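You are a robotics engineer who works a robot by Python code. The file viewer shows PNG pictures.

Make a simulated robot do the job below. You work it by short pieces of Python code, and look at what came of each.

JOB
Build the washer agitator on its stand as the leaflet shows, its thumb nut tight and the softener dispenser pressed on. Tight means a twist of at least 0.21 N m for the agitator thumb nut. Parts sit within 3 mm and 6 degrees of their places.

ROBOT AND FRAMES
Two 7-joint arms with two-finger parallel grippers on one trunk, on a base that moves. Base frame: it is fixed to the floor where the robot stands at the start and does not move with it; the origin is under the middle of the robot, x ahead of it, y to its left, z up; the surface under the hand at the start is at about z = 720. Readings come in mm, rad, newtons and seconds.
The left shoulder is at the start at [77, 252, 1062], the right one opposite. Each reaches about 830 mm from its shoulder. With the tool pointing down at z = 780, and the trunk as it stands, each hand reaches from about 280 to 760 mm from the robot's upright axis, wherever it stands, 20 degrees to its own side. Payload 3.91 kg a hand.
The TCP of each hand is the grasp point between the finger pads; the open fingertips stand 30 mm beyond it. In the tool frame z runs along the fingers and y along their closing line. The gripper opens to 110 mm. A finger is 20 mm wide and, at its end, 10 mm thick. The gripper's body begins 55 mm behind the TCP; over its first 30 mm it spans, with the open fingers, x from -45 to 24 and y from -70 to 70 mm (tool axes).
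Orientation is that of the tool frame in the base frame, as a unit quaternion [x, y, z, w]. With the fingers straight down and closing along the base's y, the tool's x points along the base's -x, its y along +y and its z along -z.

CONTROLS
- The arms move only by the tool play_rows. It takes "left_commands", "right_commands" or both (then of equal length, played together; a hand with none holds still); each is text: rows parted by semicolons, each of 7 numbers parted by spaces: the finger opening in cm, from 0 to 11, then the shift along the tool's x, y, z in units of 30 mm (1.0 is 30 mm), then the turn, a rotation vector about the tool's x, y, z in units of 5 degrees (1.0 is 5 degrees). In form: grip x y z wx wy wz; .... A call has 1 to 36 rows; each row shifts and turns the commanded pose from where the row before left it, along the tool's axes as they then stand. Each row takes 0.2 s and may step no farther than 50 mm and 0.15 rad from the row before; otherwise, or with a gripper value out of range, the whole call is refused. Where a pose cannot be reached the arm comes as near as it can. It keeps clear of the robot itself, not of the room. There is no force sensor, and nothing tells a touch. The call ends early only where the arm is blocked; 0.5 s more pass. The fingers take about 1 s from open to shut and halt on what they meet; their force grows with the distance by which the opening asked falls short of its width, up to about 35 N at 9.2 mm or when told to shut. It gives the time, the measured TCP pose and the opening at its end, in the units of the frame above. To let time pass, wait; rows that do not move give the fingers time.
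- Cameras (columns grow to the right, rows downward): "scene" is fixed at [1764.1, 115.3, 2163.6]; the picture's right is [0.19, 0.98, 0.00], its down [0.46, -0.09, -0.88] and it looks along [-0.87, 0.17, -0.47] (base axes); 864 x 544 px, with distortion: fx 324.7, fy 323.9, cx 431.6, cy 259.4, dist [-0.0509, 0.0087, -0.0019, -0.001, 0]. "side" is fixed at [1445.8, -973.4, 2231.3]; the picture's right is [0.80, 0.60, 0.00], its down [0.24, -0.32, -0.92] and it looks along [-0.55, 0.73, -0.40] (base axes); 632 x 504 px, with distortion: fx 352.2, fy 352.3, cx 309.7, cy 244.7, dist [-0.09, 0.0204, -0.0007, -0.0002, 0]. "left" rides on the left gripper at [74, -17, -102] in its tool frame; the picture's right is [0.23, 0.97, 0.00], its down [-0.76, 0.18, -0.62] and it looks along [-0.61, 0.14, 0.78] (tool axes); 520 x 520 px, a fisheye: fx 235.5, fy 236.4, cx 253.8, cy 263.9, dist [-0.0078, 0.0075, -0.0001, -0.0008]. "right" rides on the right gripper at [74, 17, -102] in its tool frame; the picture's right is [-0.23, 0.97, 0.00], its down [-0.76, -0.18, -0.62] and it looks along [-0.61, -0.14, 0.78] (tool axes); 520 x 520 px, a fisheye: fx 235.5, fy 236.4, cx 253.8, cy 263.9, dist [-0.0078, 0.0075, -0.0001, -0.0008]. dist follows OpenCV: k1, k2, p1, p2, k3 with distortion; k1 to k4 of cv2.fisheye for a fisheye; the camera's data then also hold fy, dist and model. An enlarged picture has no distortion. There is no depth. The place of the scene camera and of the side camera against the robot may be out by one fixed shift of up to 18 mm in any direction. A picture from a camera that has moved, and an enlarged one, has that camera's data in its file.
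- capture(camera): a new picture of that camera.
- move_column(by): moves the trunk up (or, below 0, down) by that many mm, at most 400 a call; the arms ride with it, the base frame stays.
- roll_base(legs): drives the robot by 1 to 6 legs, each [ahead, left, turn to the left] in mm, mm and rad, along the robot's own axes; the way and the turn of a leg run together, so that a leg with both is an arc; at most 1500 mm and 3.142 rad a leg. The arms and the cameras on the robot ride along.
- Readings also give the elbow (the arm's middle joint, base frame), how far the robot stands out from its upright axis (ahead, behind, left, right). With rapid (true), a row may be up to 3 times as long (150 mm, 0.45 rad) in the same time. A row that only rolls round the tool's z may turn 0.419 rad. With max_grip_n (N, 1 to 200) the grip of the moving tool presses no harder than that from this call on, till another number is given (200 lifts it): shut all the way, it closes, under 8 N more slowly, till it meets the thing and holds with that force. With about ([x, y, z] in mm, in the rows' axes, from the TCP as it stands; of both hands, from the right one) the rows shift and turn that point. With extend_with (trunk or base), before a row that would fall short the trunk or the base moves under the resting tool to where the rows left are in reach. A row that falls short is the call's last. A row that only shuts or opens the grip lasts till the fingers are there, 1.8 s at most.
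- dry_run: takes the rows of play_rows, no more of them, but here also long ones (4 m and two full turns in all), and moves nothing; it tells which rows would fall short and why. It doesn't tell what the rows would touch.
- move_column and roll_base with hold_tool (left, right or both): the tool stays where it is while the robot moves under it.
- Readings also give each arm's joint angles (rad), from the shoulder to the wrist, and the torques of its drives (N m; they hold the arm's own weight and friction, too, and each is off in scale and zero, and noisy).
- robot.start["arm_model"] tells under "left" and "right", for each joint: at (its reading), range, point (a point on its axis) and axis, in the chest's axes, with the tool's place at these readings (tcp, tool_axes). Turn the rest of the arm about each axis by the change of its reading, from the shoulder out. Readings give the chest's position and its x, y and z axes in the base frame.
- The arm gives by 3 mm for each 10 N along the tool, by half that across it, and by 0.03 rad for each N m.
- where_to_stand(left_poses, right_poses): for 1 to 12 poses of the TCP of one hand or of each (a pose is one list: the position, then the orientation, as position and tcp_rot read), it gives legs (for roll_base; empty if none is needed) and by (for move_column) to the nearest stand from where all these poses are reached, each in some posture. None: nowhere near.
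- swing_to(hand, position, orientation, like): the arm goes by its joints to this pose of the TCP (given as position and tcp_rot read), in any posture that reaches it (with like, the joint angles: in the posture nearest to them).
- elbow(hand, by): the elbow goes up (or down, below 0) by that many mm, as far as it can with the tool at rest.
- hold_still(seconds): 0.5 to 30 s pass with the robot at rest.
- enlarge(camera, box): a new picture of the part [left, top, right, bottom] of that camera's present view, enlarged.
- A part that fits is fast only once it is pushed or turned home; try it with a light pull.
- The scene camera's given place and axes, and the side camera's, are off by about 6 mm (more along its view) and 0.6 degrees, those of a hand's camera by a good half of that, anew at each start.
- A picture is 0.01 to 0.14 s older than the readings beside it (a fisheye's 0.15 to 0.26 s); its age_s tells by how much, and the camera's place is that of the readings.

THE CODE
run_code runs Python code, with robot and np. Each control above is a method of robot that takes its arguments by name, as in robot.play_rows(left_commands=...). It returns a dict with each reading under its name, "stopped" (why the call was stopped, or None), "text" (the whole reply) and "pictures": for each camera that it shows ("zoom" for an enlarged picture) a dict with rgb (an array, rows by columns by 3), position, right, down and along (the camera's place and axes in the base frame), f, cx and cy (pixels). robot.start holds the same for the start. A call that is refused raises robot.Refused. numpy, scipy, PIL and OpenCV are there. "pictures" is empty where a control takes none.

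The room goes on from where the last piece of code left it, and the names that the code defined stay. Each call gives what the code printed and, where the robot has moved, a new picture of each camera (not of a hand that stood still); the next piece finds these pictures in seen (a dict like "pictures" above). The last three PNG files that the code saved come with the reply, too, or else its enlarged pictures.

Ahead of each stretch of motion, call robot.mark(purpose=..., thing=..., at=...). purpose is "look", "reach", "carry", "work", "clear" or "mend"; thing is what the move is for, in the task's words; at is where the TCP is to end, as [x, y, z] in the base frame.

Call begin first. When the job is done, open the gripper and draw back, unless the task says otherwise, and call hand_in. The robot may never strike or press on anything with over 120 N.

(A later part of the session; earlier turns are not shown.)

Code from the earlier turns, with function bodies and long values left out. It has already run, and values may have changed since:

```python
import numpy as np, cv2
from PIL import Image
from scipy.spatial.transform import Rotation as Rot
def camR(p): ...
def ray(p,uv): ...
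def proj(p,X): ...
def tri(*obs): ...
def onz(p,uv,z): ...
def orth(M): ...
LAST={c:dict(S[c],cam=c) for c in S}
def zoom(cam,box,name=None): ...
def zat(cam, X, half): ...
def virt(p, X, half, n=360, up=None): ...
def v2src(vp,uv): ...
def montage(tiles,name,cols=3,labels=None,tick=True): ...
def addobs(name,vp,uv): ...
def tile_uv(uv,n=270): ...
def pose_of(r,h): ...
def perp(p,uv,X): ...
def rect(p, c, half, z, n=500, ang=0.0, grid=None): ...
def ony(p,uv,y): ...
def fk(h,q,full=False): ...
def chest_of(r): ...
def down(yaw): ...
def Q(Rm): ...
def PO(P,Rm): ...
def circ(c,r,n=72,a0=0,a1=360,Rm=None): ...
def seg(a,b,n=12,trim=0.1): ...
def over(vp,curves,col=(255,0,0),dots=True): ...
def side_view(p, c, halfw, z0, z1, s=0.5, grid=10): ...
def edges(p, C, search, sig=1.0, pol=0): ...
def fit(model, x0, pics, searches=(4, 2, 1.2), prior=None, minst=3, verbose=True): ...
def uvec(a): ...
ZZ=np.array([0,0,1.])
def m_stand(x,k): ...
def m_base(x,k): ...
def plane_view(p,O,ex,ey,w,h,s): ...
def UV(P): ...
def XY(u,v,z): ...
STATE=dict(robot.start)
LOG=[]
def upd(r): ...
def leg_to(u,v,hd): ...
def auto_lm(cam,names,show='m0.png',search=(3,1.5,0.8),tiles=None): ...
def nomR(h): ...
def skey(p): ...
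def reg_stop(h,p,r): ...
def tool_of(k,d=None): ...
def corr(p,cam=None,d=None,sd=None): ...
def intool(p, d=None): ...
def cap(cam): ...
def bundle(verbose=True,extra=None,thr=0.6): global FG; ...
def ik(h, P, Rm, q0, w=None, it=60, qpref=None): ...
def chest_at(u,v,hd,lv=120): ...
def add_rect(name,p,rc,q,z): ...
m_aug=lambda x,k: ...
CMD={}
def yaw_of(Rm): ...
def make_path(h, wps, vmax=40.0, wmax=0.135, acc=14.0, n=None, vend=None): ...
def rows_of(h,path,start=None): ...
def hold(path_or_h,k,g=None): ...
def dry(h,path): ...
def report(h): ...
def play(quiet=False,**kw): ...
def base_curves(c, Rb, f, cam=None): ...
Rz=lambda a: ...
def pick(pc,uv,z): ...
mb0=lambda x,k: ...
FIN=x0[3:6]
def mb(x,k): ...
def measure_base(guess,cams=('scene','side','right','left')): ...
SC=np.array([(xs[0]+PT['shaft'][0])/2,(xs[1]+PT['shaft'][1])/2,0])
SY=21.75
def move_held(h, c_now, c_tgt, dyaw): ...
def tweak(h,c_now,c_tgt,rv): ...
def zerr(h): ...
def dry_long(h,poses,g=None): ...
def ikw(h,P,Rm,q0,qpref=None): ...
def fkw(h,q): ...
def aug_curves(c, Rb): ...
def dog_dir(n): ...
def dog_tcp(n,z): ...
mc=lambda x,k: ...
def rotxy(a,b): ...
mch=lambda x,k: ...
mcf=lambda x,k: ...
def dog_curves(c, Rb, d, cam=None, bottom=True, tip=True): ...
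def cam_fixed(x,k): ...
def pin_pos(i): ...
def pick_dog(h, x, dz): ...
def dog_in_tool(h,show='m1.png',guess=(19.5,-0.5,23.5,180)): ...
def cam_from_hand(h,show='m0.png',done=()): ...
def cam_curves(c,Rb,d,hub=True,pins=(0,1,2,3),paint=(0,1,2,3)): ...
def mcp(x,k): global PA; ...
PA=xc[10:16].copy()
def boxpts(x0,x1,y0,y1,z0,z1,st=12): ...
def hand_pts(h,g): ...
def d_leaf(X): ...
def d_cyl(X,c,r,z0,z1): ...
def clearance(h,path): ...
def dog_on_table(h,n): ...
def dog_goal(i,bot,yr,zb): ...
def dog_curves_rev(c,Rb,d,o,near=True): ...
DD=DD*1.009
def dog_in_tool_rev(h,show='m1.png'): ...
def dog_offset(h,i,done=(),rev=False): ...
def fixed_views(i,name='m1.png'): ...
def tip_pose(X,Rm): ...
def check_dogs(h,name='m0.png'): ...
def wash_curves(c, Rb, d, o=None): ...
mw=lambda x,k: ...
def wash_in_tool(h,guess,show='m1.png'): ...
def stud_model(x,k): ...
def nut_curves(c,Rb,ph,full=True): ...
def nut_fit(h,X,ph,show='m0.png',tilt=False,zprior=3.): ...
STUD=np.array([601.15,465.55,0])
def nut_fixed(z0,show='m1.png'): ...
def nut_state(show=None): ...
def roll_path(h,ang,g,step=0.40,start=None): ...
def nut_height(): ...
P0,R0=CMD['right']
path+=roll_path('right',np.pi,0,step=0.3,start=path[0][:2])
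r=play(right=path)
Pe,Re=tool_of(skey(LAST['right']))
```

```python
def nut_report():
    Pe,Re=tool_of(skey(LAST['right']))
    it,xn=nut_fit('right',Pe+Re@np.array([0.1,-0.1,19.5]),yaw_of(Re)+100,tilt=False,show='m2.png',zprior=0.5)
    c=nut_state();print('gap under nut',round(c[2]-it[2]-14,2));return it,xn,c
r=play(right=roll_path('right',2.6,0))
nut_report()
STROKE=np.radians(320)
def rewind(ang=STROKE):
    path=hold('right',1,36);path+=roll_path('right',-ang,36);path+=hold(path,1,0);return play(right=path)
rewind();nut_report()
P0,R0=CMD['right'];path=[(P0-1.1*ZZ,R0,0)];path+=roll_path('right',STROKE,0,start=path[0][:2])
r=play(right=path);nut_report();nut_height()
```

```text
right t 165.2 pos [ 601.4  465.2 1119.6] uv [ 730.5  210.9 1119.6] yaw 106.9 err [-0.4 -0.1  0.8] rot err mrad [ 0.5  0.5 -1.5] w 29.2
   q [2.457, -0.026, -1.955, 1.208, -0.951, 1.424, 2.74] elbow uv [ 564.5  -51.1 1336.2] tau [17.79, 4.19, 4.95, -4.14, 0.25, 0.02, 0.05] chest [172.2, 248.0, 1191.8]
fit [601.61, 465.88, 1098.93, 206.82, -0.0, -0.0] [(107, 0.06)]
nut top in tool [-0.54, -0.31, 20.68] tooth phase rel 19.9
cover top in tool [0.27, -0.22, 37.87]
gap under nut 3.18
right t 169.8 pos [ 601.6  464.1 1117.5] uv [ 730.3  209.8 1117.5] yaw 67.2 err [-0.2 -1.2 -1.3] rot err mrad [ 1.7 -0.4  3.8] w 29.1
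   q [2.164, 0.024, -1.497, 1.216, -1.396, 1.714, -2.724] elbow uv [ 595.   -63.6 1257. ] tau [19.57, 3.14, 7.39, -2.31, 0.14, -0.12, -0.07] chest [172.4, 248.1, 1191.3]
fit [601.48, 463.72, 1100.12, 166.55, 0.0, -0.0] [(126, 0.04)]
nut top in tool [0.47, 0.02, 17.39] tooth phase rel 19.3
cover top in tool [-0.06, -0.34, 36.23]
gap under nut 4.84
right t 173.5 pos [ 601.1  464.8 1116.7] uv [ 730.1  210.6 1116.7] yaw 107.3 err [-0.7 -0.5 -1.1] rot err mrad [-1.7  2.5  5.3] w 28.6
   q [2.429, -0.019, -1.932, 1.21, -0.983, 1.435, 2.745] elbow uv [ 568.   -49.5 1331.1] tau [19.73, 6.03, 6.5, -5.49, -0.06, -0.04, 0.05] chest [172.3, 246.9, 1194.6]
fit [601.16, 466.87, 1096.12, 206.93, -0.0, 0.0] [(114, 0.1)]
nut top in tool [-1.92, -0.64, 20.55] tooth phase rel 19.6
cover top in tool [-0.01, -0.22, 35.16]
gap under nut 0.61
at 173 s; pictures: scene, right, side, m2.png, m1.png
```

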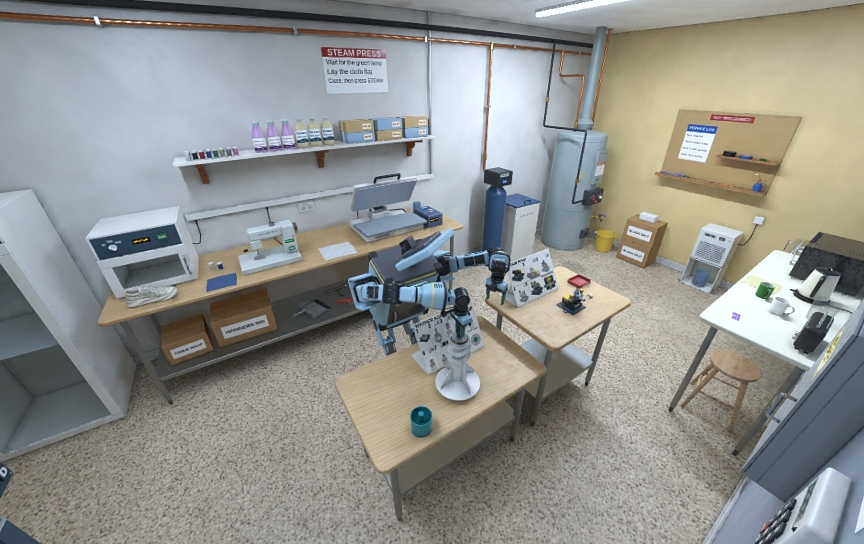

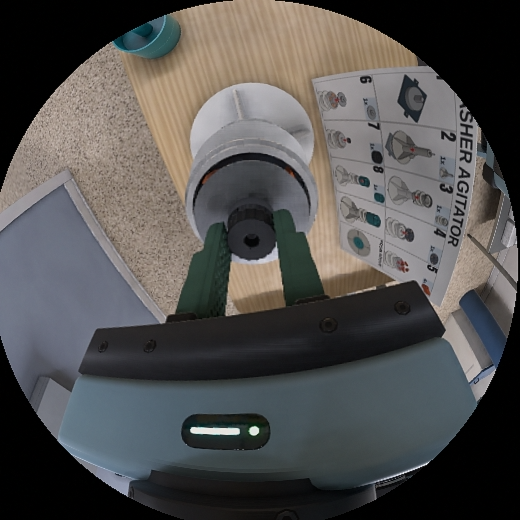

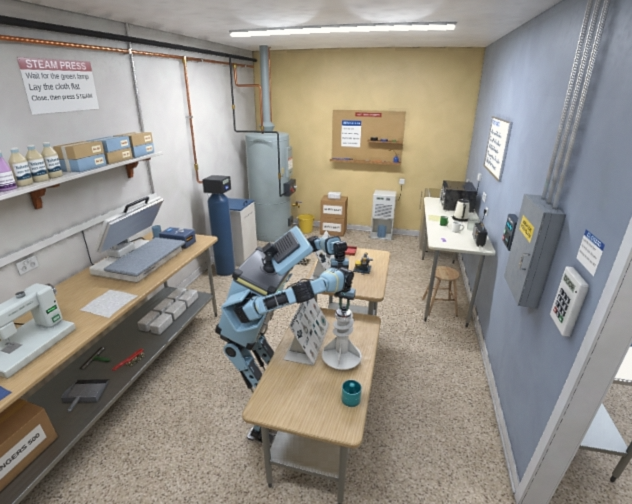

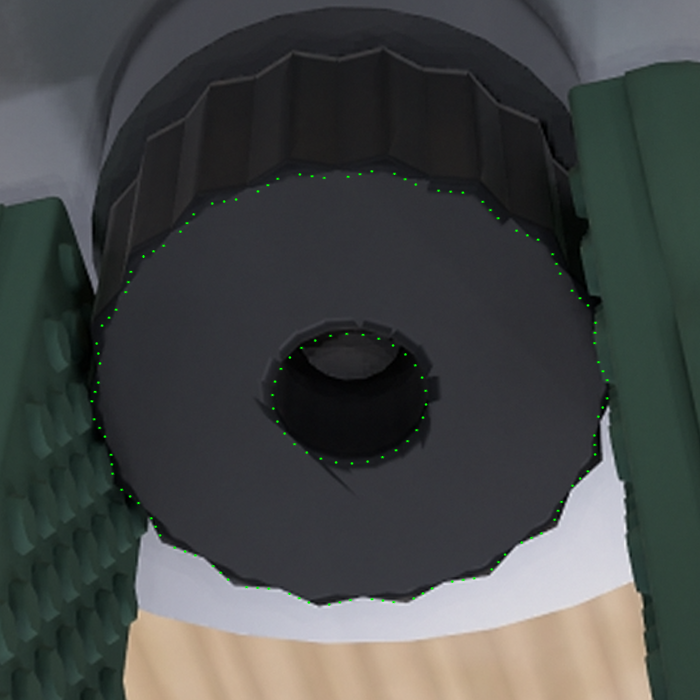

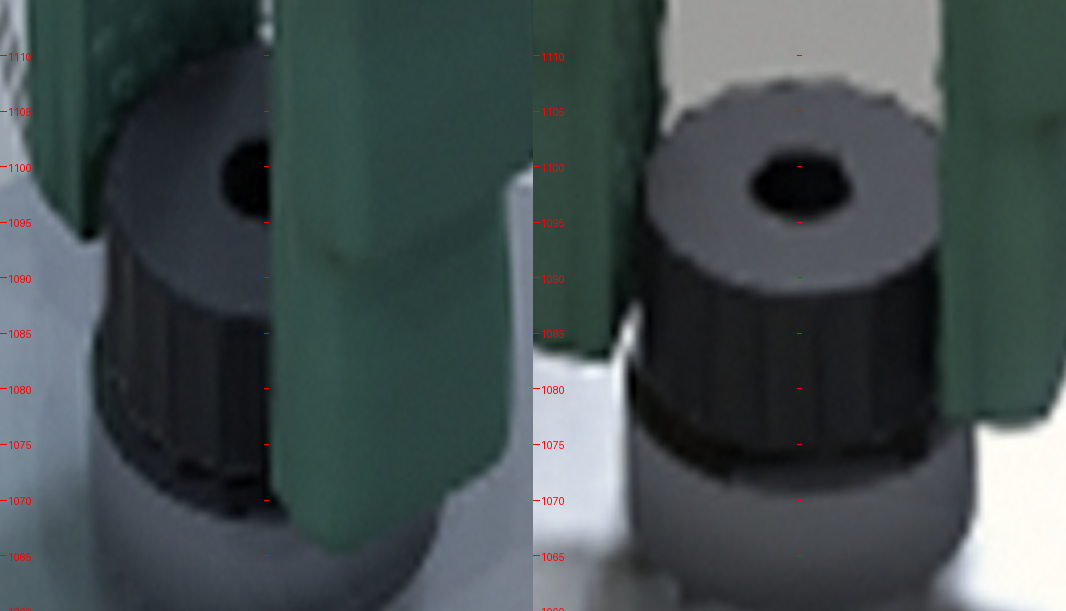

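```python
def nut_top_fixed():
    cap('scene');cap('side');ps=[zat(c,STUD+1095*ZZ,50) for c in('scene','side')]
    montage([side_view(p,STUD,24,1060,1115,s=0.09,grid=5) for p in ps],'m1.png',cols=2)
def nut_face():
    Pe,Re=tool_of(skey(LAST['right']));X=Pe+Re@np.array([0,0,18.5])
    return np.clip(rect(zat('right',X,20),X,17,X[2],n=360,ang=np.radians(yaw_of(Re)))['rgb']*2.5,0,255).astype(np.uint8)
faces=[]
for k in range(2):
    rewind();faces.append(nut_face())
    P0,R0=CMD['right'];path=[(P0-1.05*ZZ,R0,0)];path+=roll_path('right',STROKE,0,start=path[0][:2])
    r=play(right=path);faces.append(nut_face());nut_state()
    if abs(STATE['right_joint torques'][6])>0.2: break
montage(faces,'m0.png',cols=2);nut_top_fixed()
```

```text
right t 177.8 pos [ 601.2  464.6 1116.9] uv [ 730.1  210.4 1116.9] yaw 67.2 err [-0.6 -0.7 -0.9] rot err mrad [1.6 3.9 2.2] w 29.0
   q [2.142, 0.023, -1.477, 1.215, -1.417, 1.728, -2.723] elbow uv [ 596.9  -62.2 1253.8] tau [19.99, 2.77, 7.43, -2.17, 0.02, 0.06, -0.03] chest [172.6, 247.7, 1193.6]
right t 182.0 pos [ 601.4  464.9 1115.6] uv [ 730.4  210.6 1115.6] yaw 107.2 err [-0.4 -0.4 -1.1] rot err mrad [1.5 6.2 3.6] w 28.7
   q [2.426, -0.016, -1.93, 1.215, -0.984, 1.433, 2.747] elbow uv [ 570.1  -55.8 1330.6] tau [21.2, 6.07, 8.01, -5.8, -0.01, -0.09, -0.09] chest [171.1, 246.8, 1194.1]
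cover top in tool [-0.42, -0.18, 33.75]
right t 187.3 pos [ 600.6  464.6 1117.5] uv [ 729.5  210.6 1117.5] yaw 67.3 err [-1.2 -0.8  0.8] rot err mrad [ 2.5 -0.2  5.2] w 29.1
   q [2.145, 0.024, -1.475, 1.216, -1.421, 1.728, -2.724] elbow uv [ 597.9  -61.1 1254. ] tau [17.96, 3.11, 6.48, -1.96, -0.26, -0.01, -0.06] chest [171.7, 249.0, 1192.1]
right t 190.9 pos [ 601.7  463.8 1116.8] uv [ 730.3  209.5 1116.8] yaw 106.9 err [-0.1 -1.5  1.2] rot err mrad [-2.8 -0.4 -2.9] w 29.1
   q [2.423, -0.012, -1.908, 1.213, -1.007, 1.45, 2.761] elbow uv [ 570.6  -51.  1327.2] tau [18.14, 3.48, 4.65, -3.61, 0.02, -0.16, 0.04] chest [171.8, 249.1, 1191.6]
cover top in tool [-0.14, -0.29, 34.67]
at 191 s; pictures: scene, side, m0.png, m1.png
```

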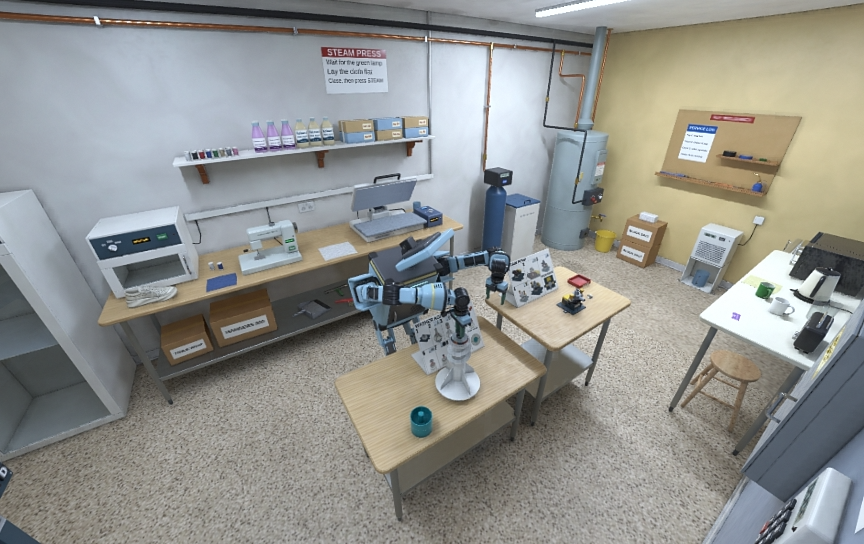

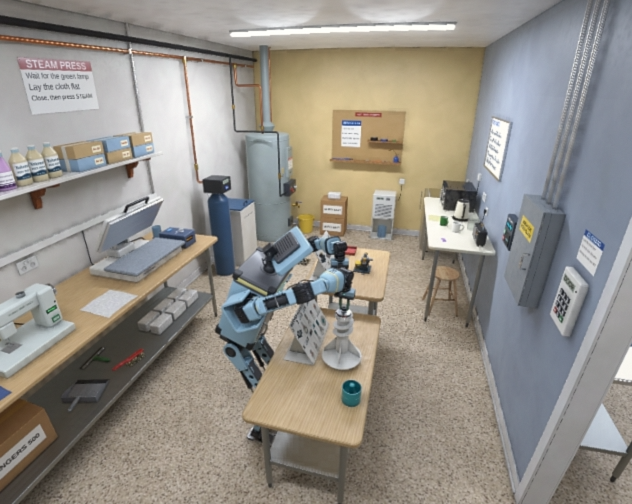

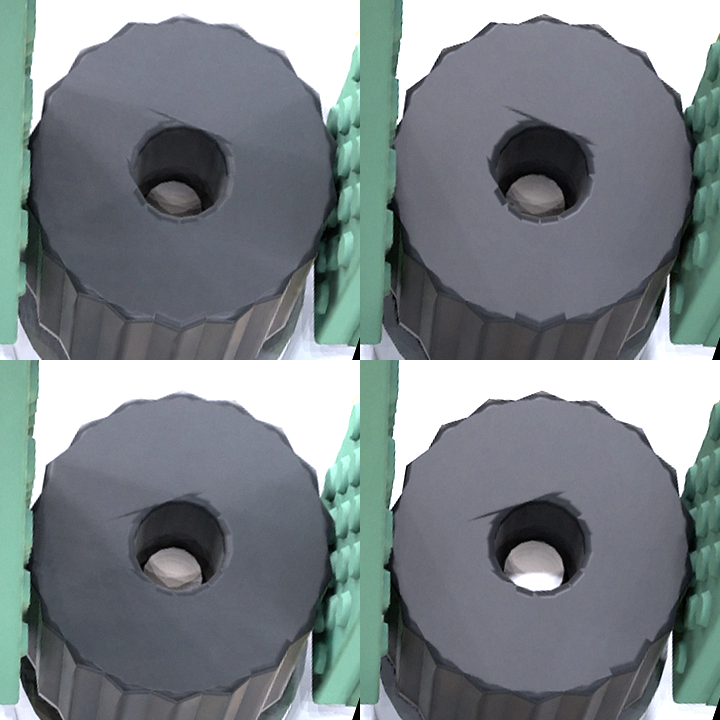

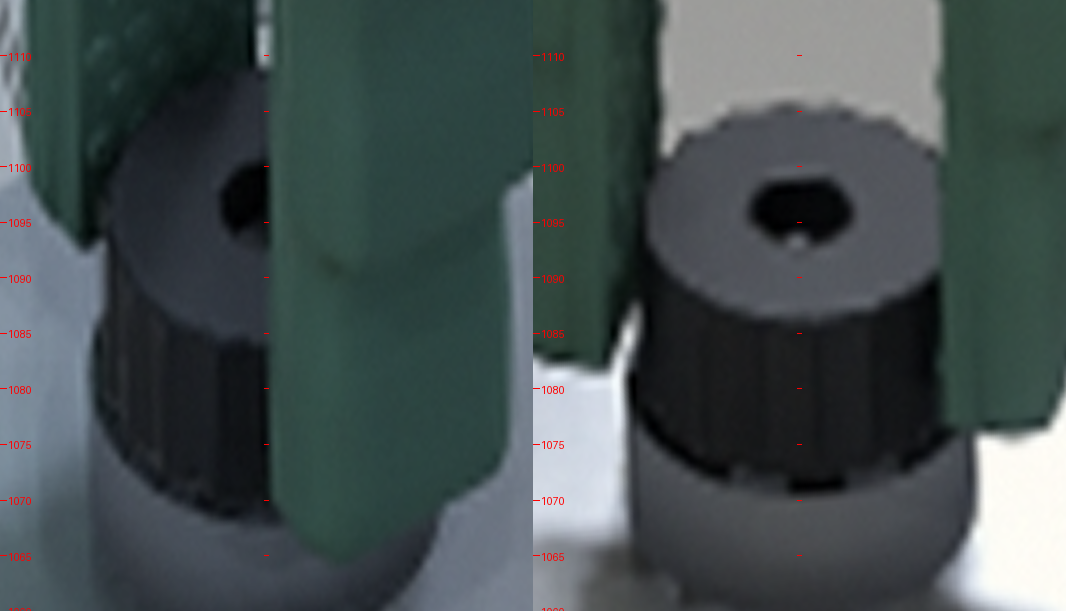

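```python
rewind(np.radians(260));faces=[nut_face()]
P0,R0=CMD['right'];path=[(P0-0.3*ZZ,R0,0)];path+=roll_path('right',np.radians(120),0,step=0.35,start=path[0][:2])
r=play(right=path);faces.append(nut_face())
def yaw_err():
    Pe,Re=tool_of(skey(LAST['right']));return 1000*Rot.from_matrix(Re@CMD['right'][1].T).as_rotvec()[2]
tot=120
while tot<250 and STATE['right_joint torques'][6]<0.3:
    r=play(right=roll_path('right',np.radians(20),0,step=0.12),quiet=True);tot+=20
    print(tot,'tau7',STATE['right_joint torques'][6],'yaw lag mrad',round(yaw_err(),1),'w',STATE['right_gripper_width']);faces.append(nut_face())
montage(faces,'m0.png',cols=3);nut_top_fixed()
```

```text
right t 195.3 pos [ 601.7  465.5 1115.1] uv [ 730.8  211.  1115.1] yaw 7.3 err [-0.2  0.1 -0.6] rot err mrad [-0.2  0.8  4.4] w 28.9
   q [2.166, 0.024, -1.515, 1.215, -1.386, 1.7, -1.682] elbow uv [ 595.8  -64.9 1258.8] tau [19.71, 2.62, 6.8, -2.57, -0.08, 0.11, -0.03] chest [171.9, 249.2, 1191.8]
right t 197.9 pos [ 601.3  465.5 1114.5] uv [ 730.5  211.2 1114.5] yaw -113.0 err [-0.5  0.2 -0.8] rot err mrad [-3.2  1.  -0.5] w 28.9
   q [2.257, 0.021, -1.665, 1.213, -1.25, 1.602, 0.391] elbow uv [ 588.   -61.3 1287.4] tau [22.4, 4.02, 8.78, -3.75, -0.12, 0.03, -0.03] chest [172.4, 248.3, 1192.7]
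140 tau7 0.0 yaw lag mrad 2.9 w 28.9
160 tau7 0.15 yaw lag mrad 8.0 w 28.3
180 tau7 0.26 yaw lag mrad 9.3 w 28.8
200 tau7 0.07 yaw lag mrad 6.9 w 28.7
220 tau7 0.06 yaw lag mrad 5.5 w 29.1
240 tau7 0.22 yaw lag mrad 12.4 w 28.7
260 tau7 0.02 yaw lag mrad 5.3 w 28.8
at 207 s; pictures: scene, side, m0.png, m1.png
```

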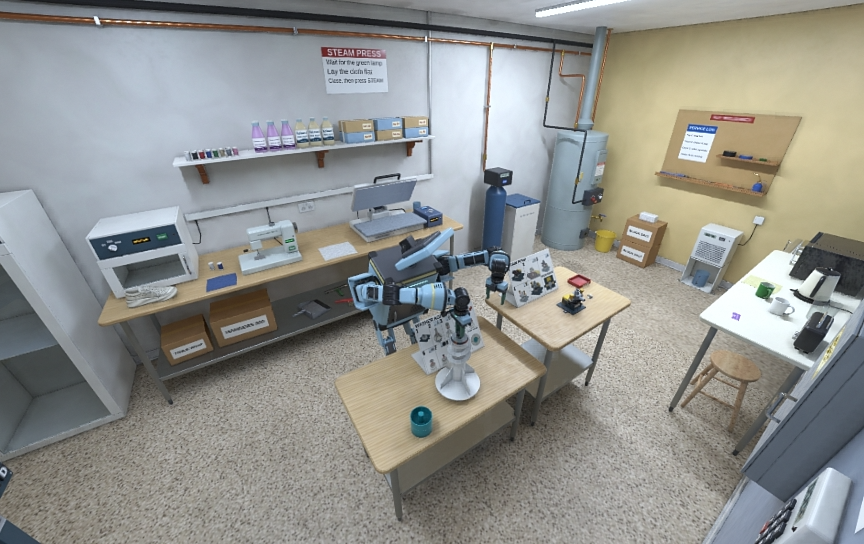

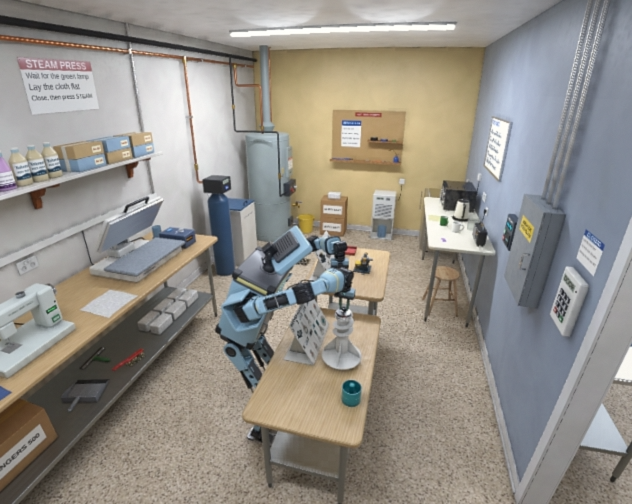

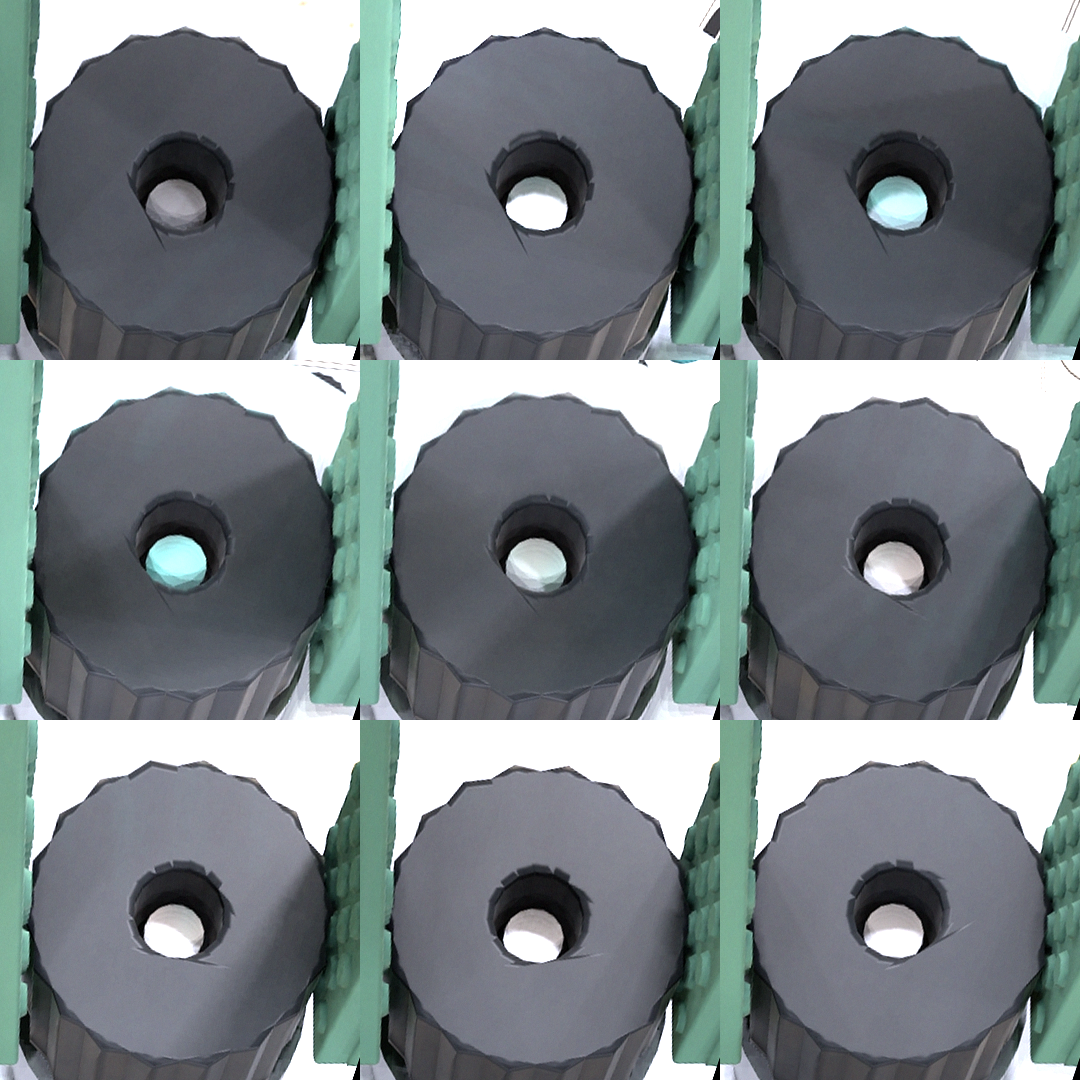

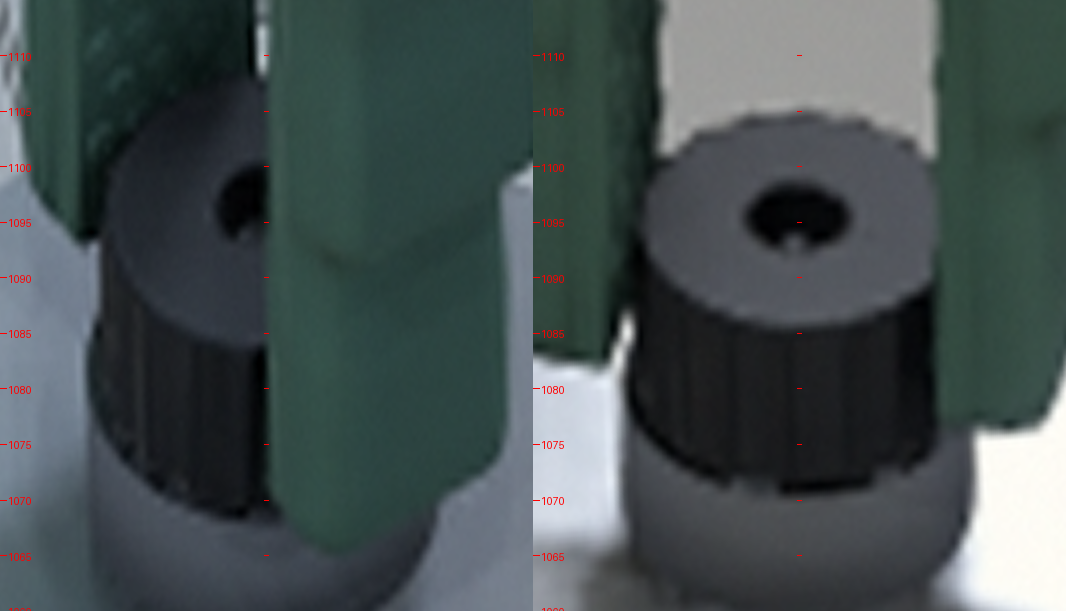

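```python
path=hold('right',1,36);path+=roll_path('right',-np.radians(70),36);r=play(right=path)
tz=[STATE['right_joint torques'][6]]
r=play(right=hold('right',1,0),max_grip_n=32);faces=[nut_face()]
print('free torques so far',np.round(np.mean([l['right_joint torques'][6] for l in LOG if 'right_joint torques' in l][:60]),3),np.round(np.std([l['right_joint torques'][6] for l in LOG if 'right_joint torques' in l][:60]),3))
tot=0
while tot<36:
    r=play(right=roll_path('right',np.radians(12),0,step=0.1),quiet=True);tot+=12
    print(tot,'tau7',STATE['right_joint torques'][6],'yaw lag mrad',round(yaw_err(),1),'w',STATE['right_gripper_width']);faces.append(nut_face())
    if STATE['right_joint torques'][6]>0.42: break
montage(faces,'m0.png',cols=2)
```

```text
right t 209.0 pos [ 600.9  464.2 1114.5] uv [ 729.7  210.1 1114.5] yaw 177.2 err [-0.9 -1.1 -0.8] rot err mrad [-2.9  2.3  3.1] w 35.8
   q [2.304, 0.014, -1.752, 1.215, -1.169, 1.541, 1.588] elbow uv [ 582.2  -59.6 1302.5] tau [18.67, 4.35, 7.25, -3.31, -0.05, -0.04, -0.02] chest [171.4, 247.3, 1196.5]
right t 209.6 pos [ 601.   464.4 1114.4] uv [ 729.8  210.3 1114.4] yaw 177.2 err [-0.9 -0.9 -0.9] rot err mrad [-2.7  2.3  3.6] w 29.0
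   q [2.302, 0.014, -1.751, 1.215, -1.171, 1.541, 1.587] elbow uv [ 582.2  -59.6 1302.5] tau [18.86, 4.01, 6.55, -4.06, 0.08, 0.18, -0.05] chest [171.4, 247.4, 1196.5]
free torques so far -0.033 0.046
12 tau7 0.29 yaw lag mrad 14.8 w 28.4
24 tau7 0.53 yaw lag mrad 20.6 w 28.1
at 212 s; pictures: scene, right, side, m0.png
```

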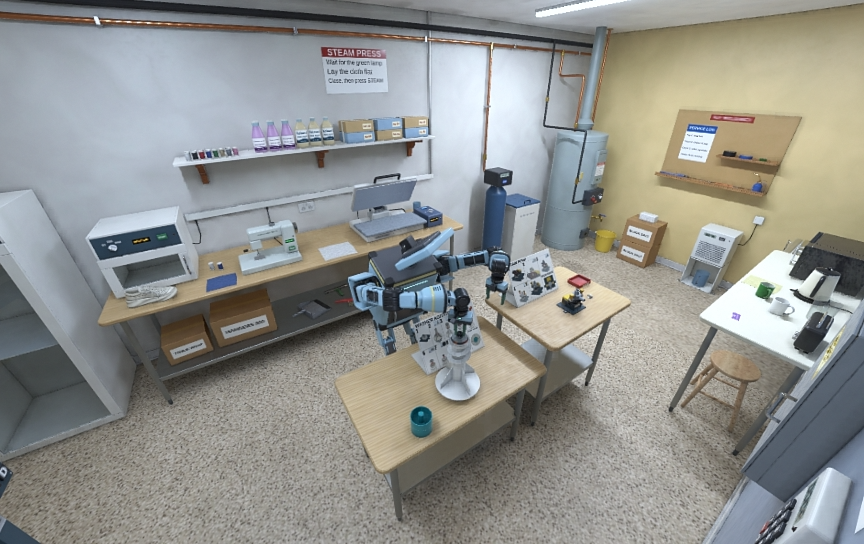

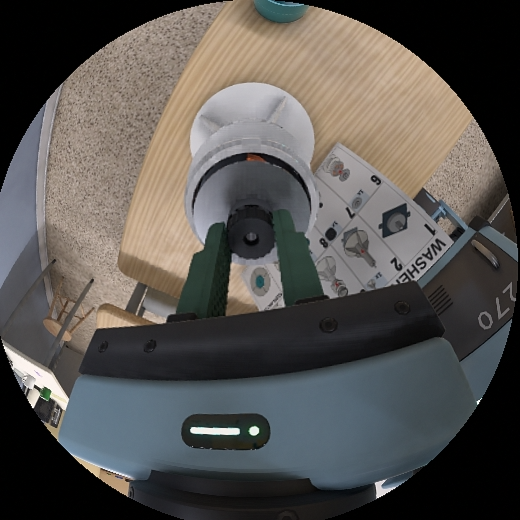

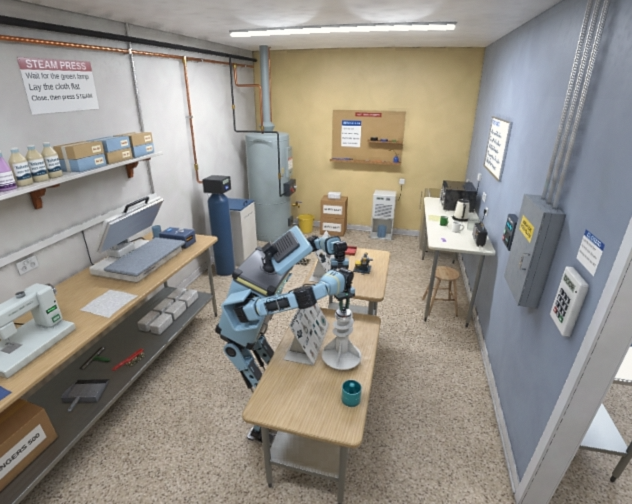

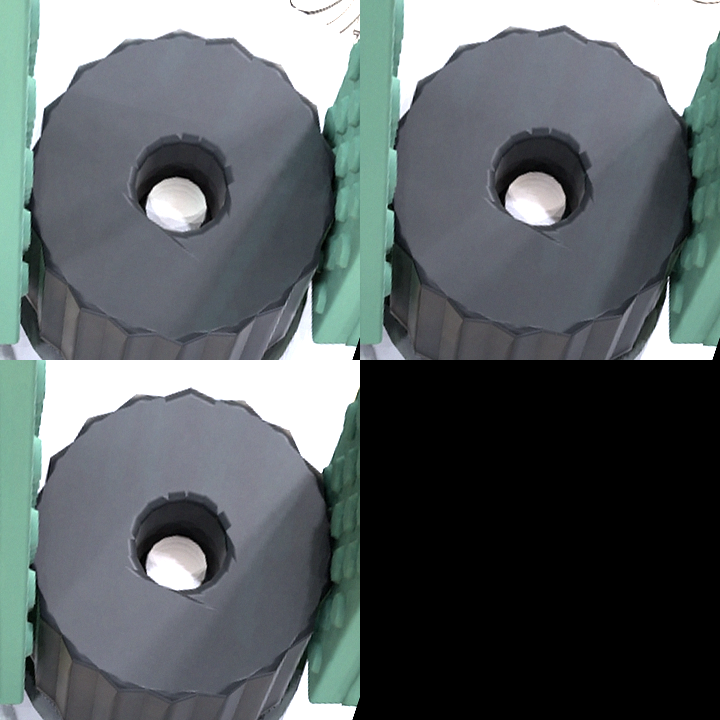

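```python
cap('scene');cap('side');ds_=zat('scene',(810,231,775),90);dd_=zat('side',(810,231,775),90)
def disp_top(c,Rb,d):
    # c: centre of the cup's rim; d: r_out, r_in, post height over rim, post flat r
    return [circ(c,d[0],90,Rm=Rb),circ(c,d[1],90,Rm=Rb),circ(c+Rb@(d[2]*ZZ),d[3],30,Rm=Rb)]
xd=fit(lambda x,k:disp_top(np.array(x[:3]),np.eye(3),x[3:7]),[809.4,231.8,810,51.4,48.4,19.5,10],[ds_,dd_],searches=(2,1.2,0.8))
DP=np.r_[xd[:2],0];DS=xd[3:7].copy();DZ=xd[2]
robot.mark(purpose='clear',thing='agitator thumb nut',at=[601.8,465.3,1150])
r=play(right=hold('right',1,42),max_grip_n=200,quiet=True)
robot.mark(purpose='reach',thing='softener dispenser',at=[DP[0],DP[1],804])
P0,R0=CMD['right'];Rd=down(160)
path=make_path('right',[(np.r_[P0[:2],1160],R0,42,22),(XY(790,20,1130),Rd,42,120),(DP+960*ZZ,Rd,42,80),(DP+872*ZZ,Rd,42)],vend=7)
d=dry('right',path);print(len(path),d);clearance('right',path)
if d.startswith('every'):
    r=play(right=path)
    dz_=zat('right',DP+815*ZZ,62)
    xd2=fit(lambda x,k:disp_top(np.array(x[:3]),np.eye(3),DS),xd[:3],[dz_],searches=(2.5,1.2,0.6))
    Pe,Re=tool_of(skey(LAST['right']));print('dispenser - tcp',xd2-Pe)
    Image.fromarray(over(virt(dz_,DP+810*ZZ,60,n=700),disp_top(xd2,np.eye(3),DS),col=(255,0,0))).save('m0.png')
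    xh,pics=measure_base([*SC[:2],748.8,0,0,SY-1],cams=('scene','side'))
    st_s=zat('scene',STUD+1070*ZZ,62);st_d=zat('side',STUD+1070*ZZ,62)
    xar=fit(lambda x,k:[circ(x[:3],47.95,90),circ(x[:3],43.24,90)],[601,465.5,1059],[st_s,st_d],searches=(1.2,0.8))
    montage([over(virt(p,STUD+1070*ZZ,56,n=520),[circ(xar,47.95,40)]) for p in(st_s,st_d)],'m2.png',cols=2)
```

```text
fit [810.01, 233.0, 810.92, 51.4, 48.34, 19.27, 10.23] [(193, 0.09), (197, 0.1)]
17 every row is in reach
min clearance: hand-leaflet, arm-leaflet, stud, auger [285.8 255.1  16.8  34.1] at rows [ 0 16  0  0] of 17
right t 216.1 pos [810.2 233.4 872.4] uv [839.2 -81.5 872.4] yaw 160.0 err [0.2 0.4 0.4] rot err mrad [ 2.2  1.3 -0.3] w 42.3
   q [1.929, 0.469, -1.977, 1.065, -1.374, 1.201, 1.29] elbow uv [ 577.3 -212.1 1164.4] tau [21.81, 1.49, 6.01, -2.38, 0.0, -0.21, 0.05] chest [171.6, 247.7, 1191.8]
fit [810.42, 232.81, 809.18] [(162, 0.06)]
dispenser - tcp [  0.3  -0.6 -63.2]
fit [600.48, 465.01, 747.49, 1.09, 2.59, 21.55] [(135, 0.23), (60, 0.48)]
fit [600.98, 465.34, 1059.09] [(110, 0.11), (110, 0.25)]
at 216 s; pictures: scene, right, side, m0.png, m1.png, m2.png
```

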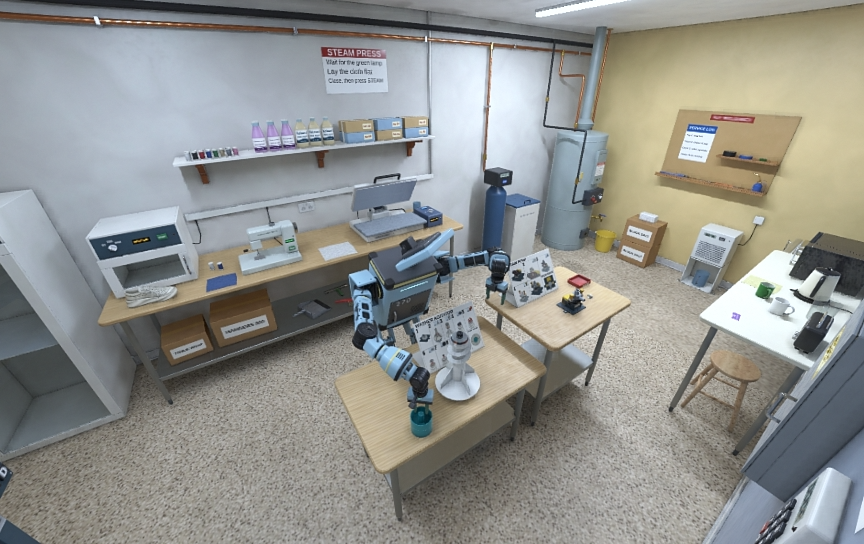

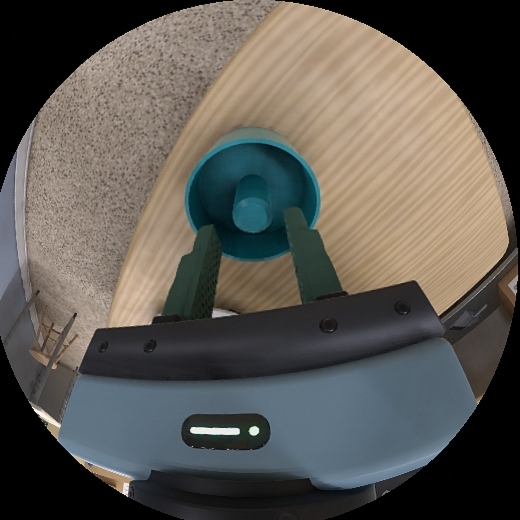

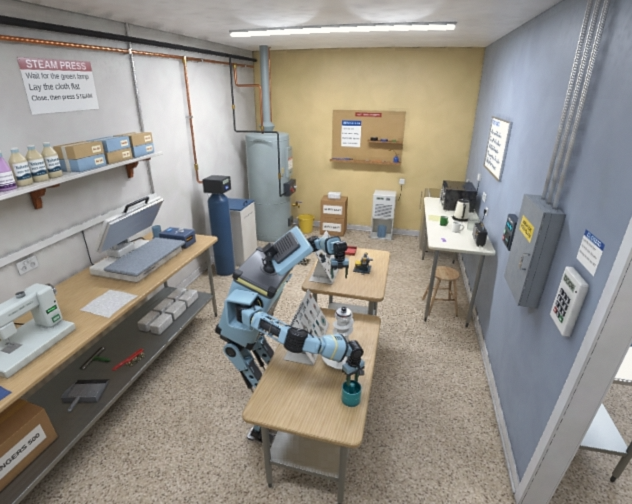

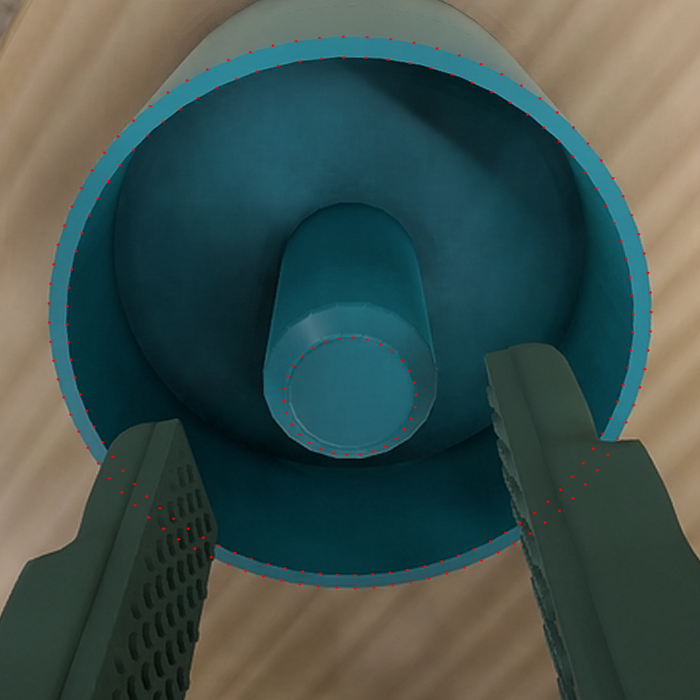

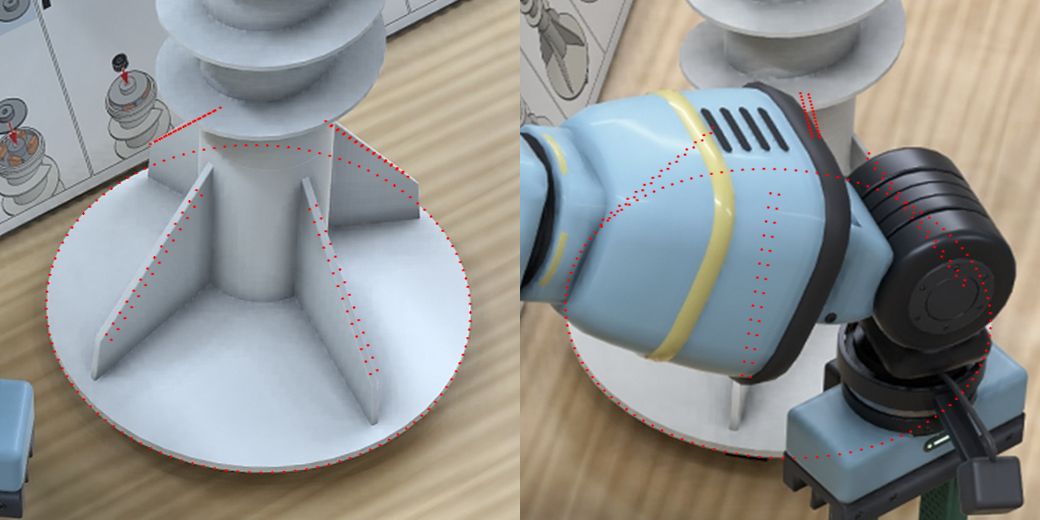

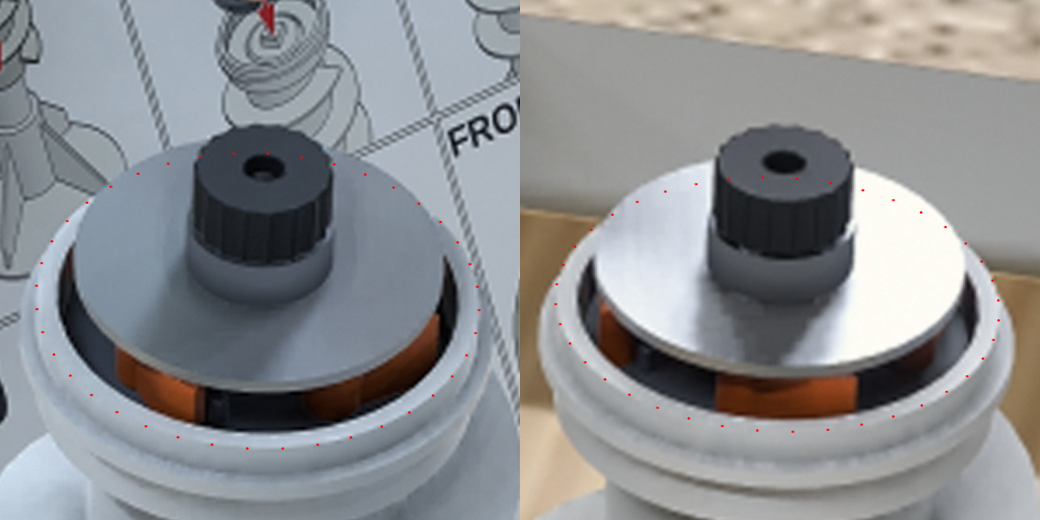

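```python
cap('scene');cap('left');cap('side')
b_s=zat('scene',SC+790*ZZ,150);b_l=zat('left',SC+790*ZZ,150)
mby=lambda x,k:base_curves(np.array([x[0],x[1],748.8]),Rz(x[2]),FIN)
for p in(b_s,b_l):
    xy=fit(mby,[600.4,465.2,19],[p],searches=(3,1.5,1))
montage([rect(p,SC,130,757,n=520,ang=np.radians(SY))['rgb'] for p in(b_s,b_l)],'m0.png',cols=2)
st_s=zat('scene',STUD+1062*ZZ,55);st_d=zat('side',STUD+1062*ZZ,55)
def dog_wire(cy,dyaw=0):
    cs=[]
    for i in range(4):
        c=np.r_[xar[:2],1051]+29*uvec(cy+90*i);Rb=Rz(cy+90*i+PA[0]+dyaw)
        for s,n in((DD[4],0),(17.4,DD[6]),(4.9,-4.3)): q=c+Rb@np.array([s,n,0]);cs.append(seg(q+3*ZZ,q+14*ZZ,6,0))
        cs.append(circ(np.r_[xar[:2],1056]+31.4*uvec(cy+90*i+40.7),1.0,6))
    return cs
montage([over(virt(p,STUD+1060*ZZ,48,n=520),dog_wire(cy),col=(0,255,0)) for cy in(21.7,17.7) for p in(st_s,st_d)],'m1.png',cols=2,labels=[21.7,21.7,17.7,17.7])
```

```text
fit [600.31, 465.19, 19.51] [(170, 0.16)]
fit [598.96, 466.73, 19.21] [(129, 0.29)]
at 216 s; pictures: m0.png, m1.png
```

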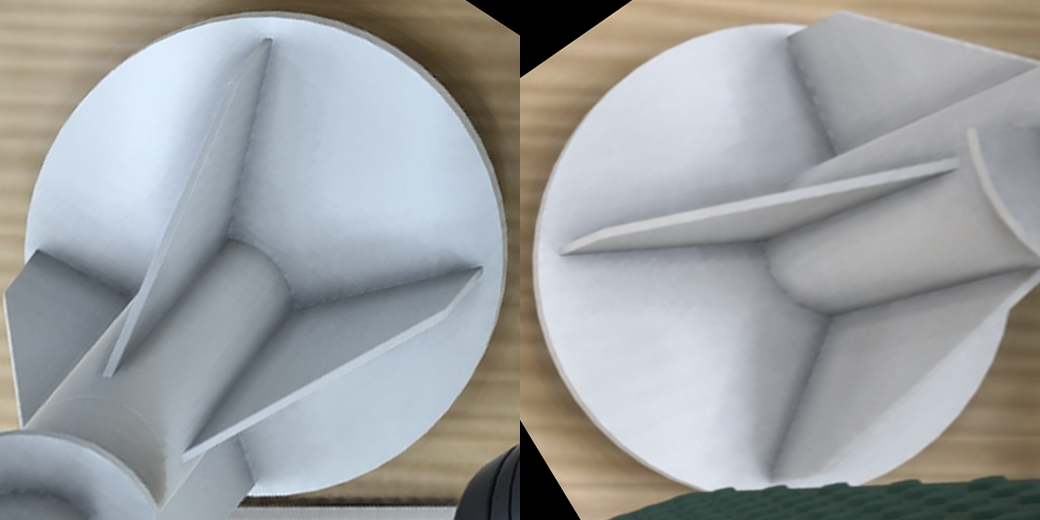

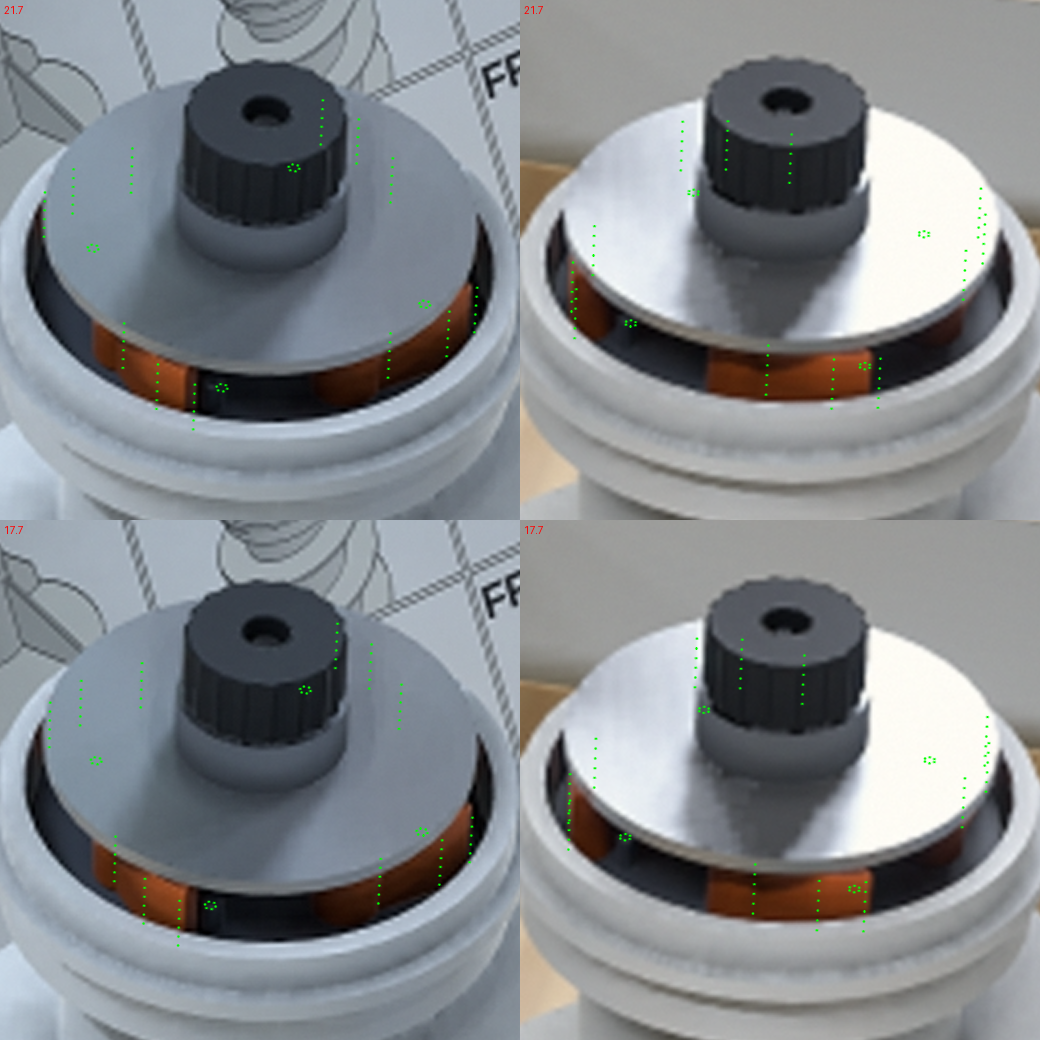

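```python
P0,R0=CMD['right'];G=np.r_[P0[:2]+np.array([0.2,-0.5]),805.]
path=make_path('right',[(G,R0,39)],vmax=20,acc=8,vend=4);path+=hold(path,1,0)
r=play(right=path)
def disp_in_tool(guess,show='m1.png'):
    Pe,Re=tool_of(skey(LAST['right']));X=Pe+Re@guess;p=zat('right',X,58)
    m=lambda x,k:[circ(x[:3],DS[0],90,Rm=rotxy(x[3],x[4])),circ(x[:3],DS[1],90,Rm=rotxy(x[3],x[4]))]
    x=fit(m,np.r_[X,0,0],[p],searches=(2.5,1.0,0.5),minst=0.8)
    it=Re.T@(x[:3]-Pe);print('rim in tool',np.round(it,2).tolist())
    if show: Image.fromarray(over(virt(p,X,60,n=700),m(x,0))).save(show)
    return it,x
dt,x=disp_in_tool(np.array([0,0,-5.5]))
AX=np.r_[xar[:2],0]
robot.mark(purpose='carry',thing='softener dispenser',at=[AX[0],AX[1],1134])
Rg=down(170);Pg=AX+1148*ZZ-Rg@np.r_[dt[:2],0]
path=make_path('right',[(G+230*ZZ,R0,0,130),(XY(790,30,1198),Rg,0,100),(np.r_[Pg[:2],1198],Rg,0,10),(Pg,Rg,0)],vend=3.5,vmax=38,acc=11)
d=dry('right',path);print(len(path),d)
print('min gap to the assembly',min(np.hypot(max(0,np.hypot(*(P[:2]-AX[:2]))-51.5-(60 if P[2]-85.4<1059 else 40 if P[2]-85.4<1072 else 16)),max(0,P[2]-85.4-1096)) for P,_,_ in path if np.hypot(*(P[:2]-AX[:2]))>15))
if d.startswith('every') and 25<STATE['right_gripper_width']<30:
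    r=play(right=path)
    dt,x=disp_in_tool(dt)
    cap('scene');cap('side');e_s=zat('scene',AX+1100*ZZ,90);e_d=zat('side',AX+1100*ZZ,90)
    montage([side_view(p,AX,62,985,1200,s=0.23,grid=10) for p in (e_s,e_d)],'m0.png',cols=2)
```

```text
right t 218.5 pos [809.5 232.3 805. ] uv [838.2 -82.4 805. ] yaw 160.0 err [-0.7 -0.2 -0. ] rot err mrad [ 2.2  2.4 -0.9] w 27.3
   q [1.796, 0.408, -1.977, 0.927, -1.391, 1.115, 1.232] elbow uv [ 581.2 -190.1 1125.7] tau [21.03, 1.62, 4.81, -2.17, -0.09, 0.0, 0.04] chest [171.6, 247.7, 1191.8]
fit [809.68, 232.45, 811.2, -0.02, -0.33] [(123, 0.01)]
rim in tool [0.04, -0.22, -6.2]
25 every row is in reach
min gap to the assembly 16.59999999999991
right t 223.9 pos [ 599.4  465.6 1148.2] uv [ 728.8  212.  1148.2] yaw 170.0 err [-1.5  0.5  0.2] rot err mrad [0.4 4.2 0.2] w 27.3
   q [2.398, -0.005, -1.768, 1.162, -1.082, 1.578, 1.676] elbow uv [ 574.9  -52.4 1319.5] tau [18.8, 4.86, 6.51, -4.18, -0.02, -0.13, 0.0] chest [172.2, 248.3, 1190.2]
fit [599.52, 465.79, 1154.39, -0.11, -0.3] [(129, 0.06)]
rim in tool [0.05, -0.22, -6.23]
at 224 s; pictures: scene, right, side, m1.png, m0.png
```

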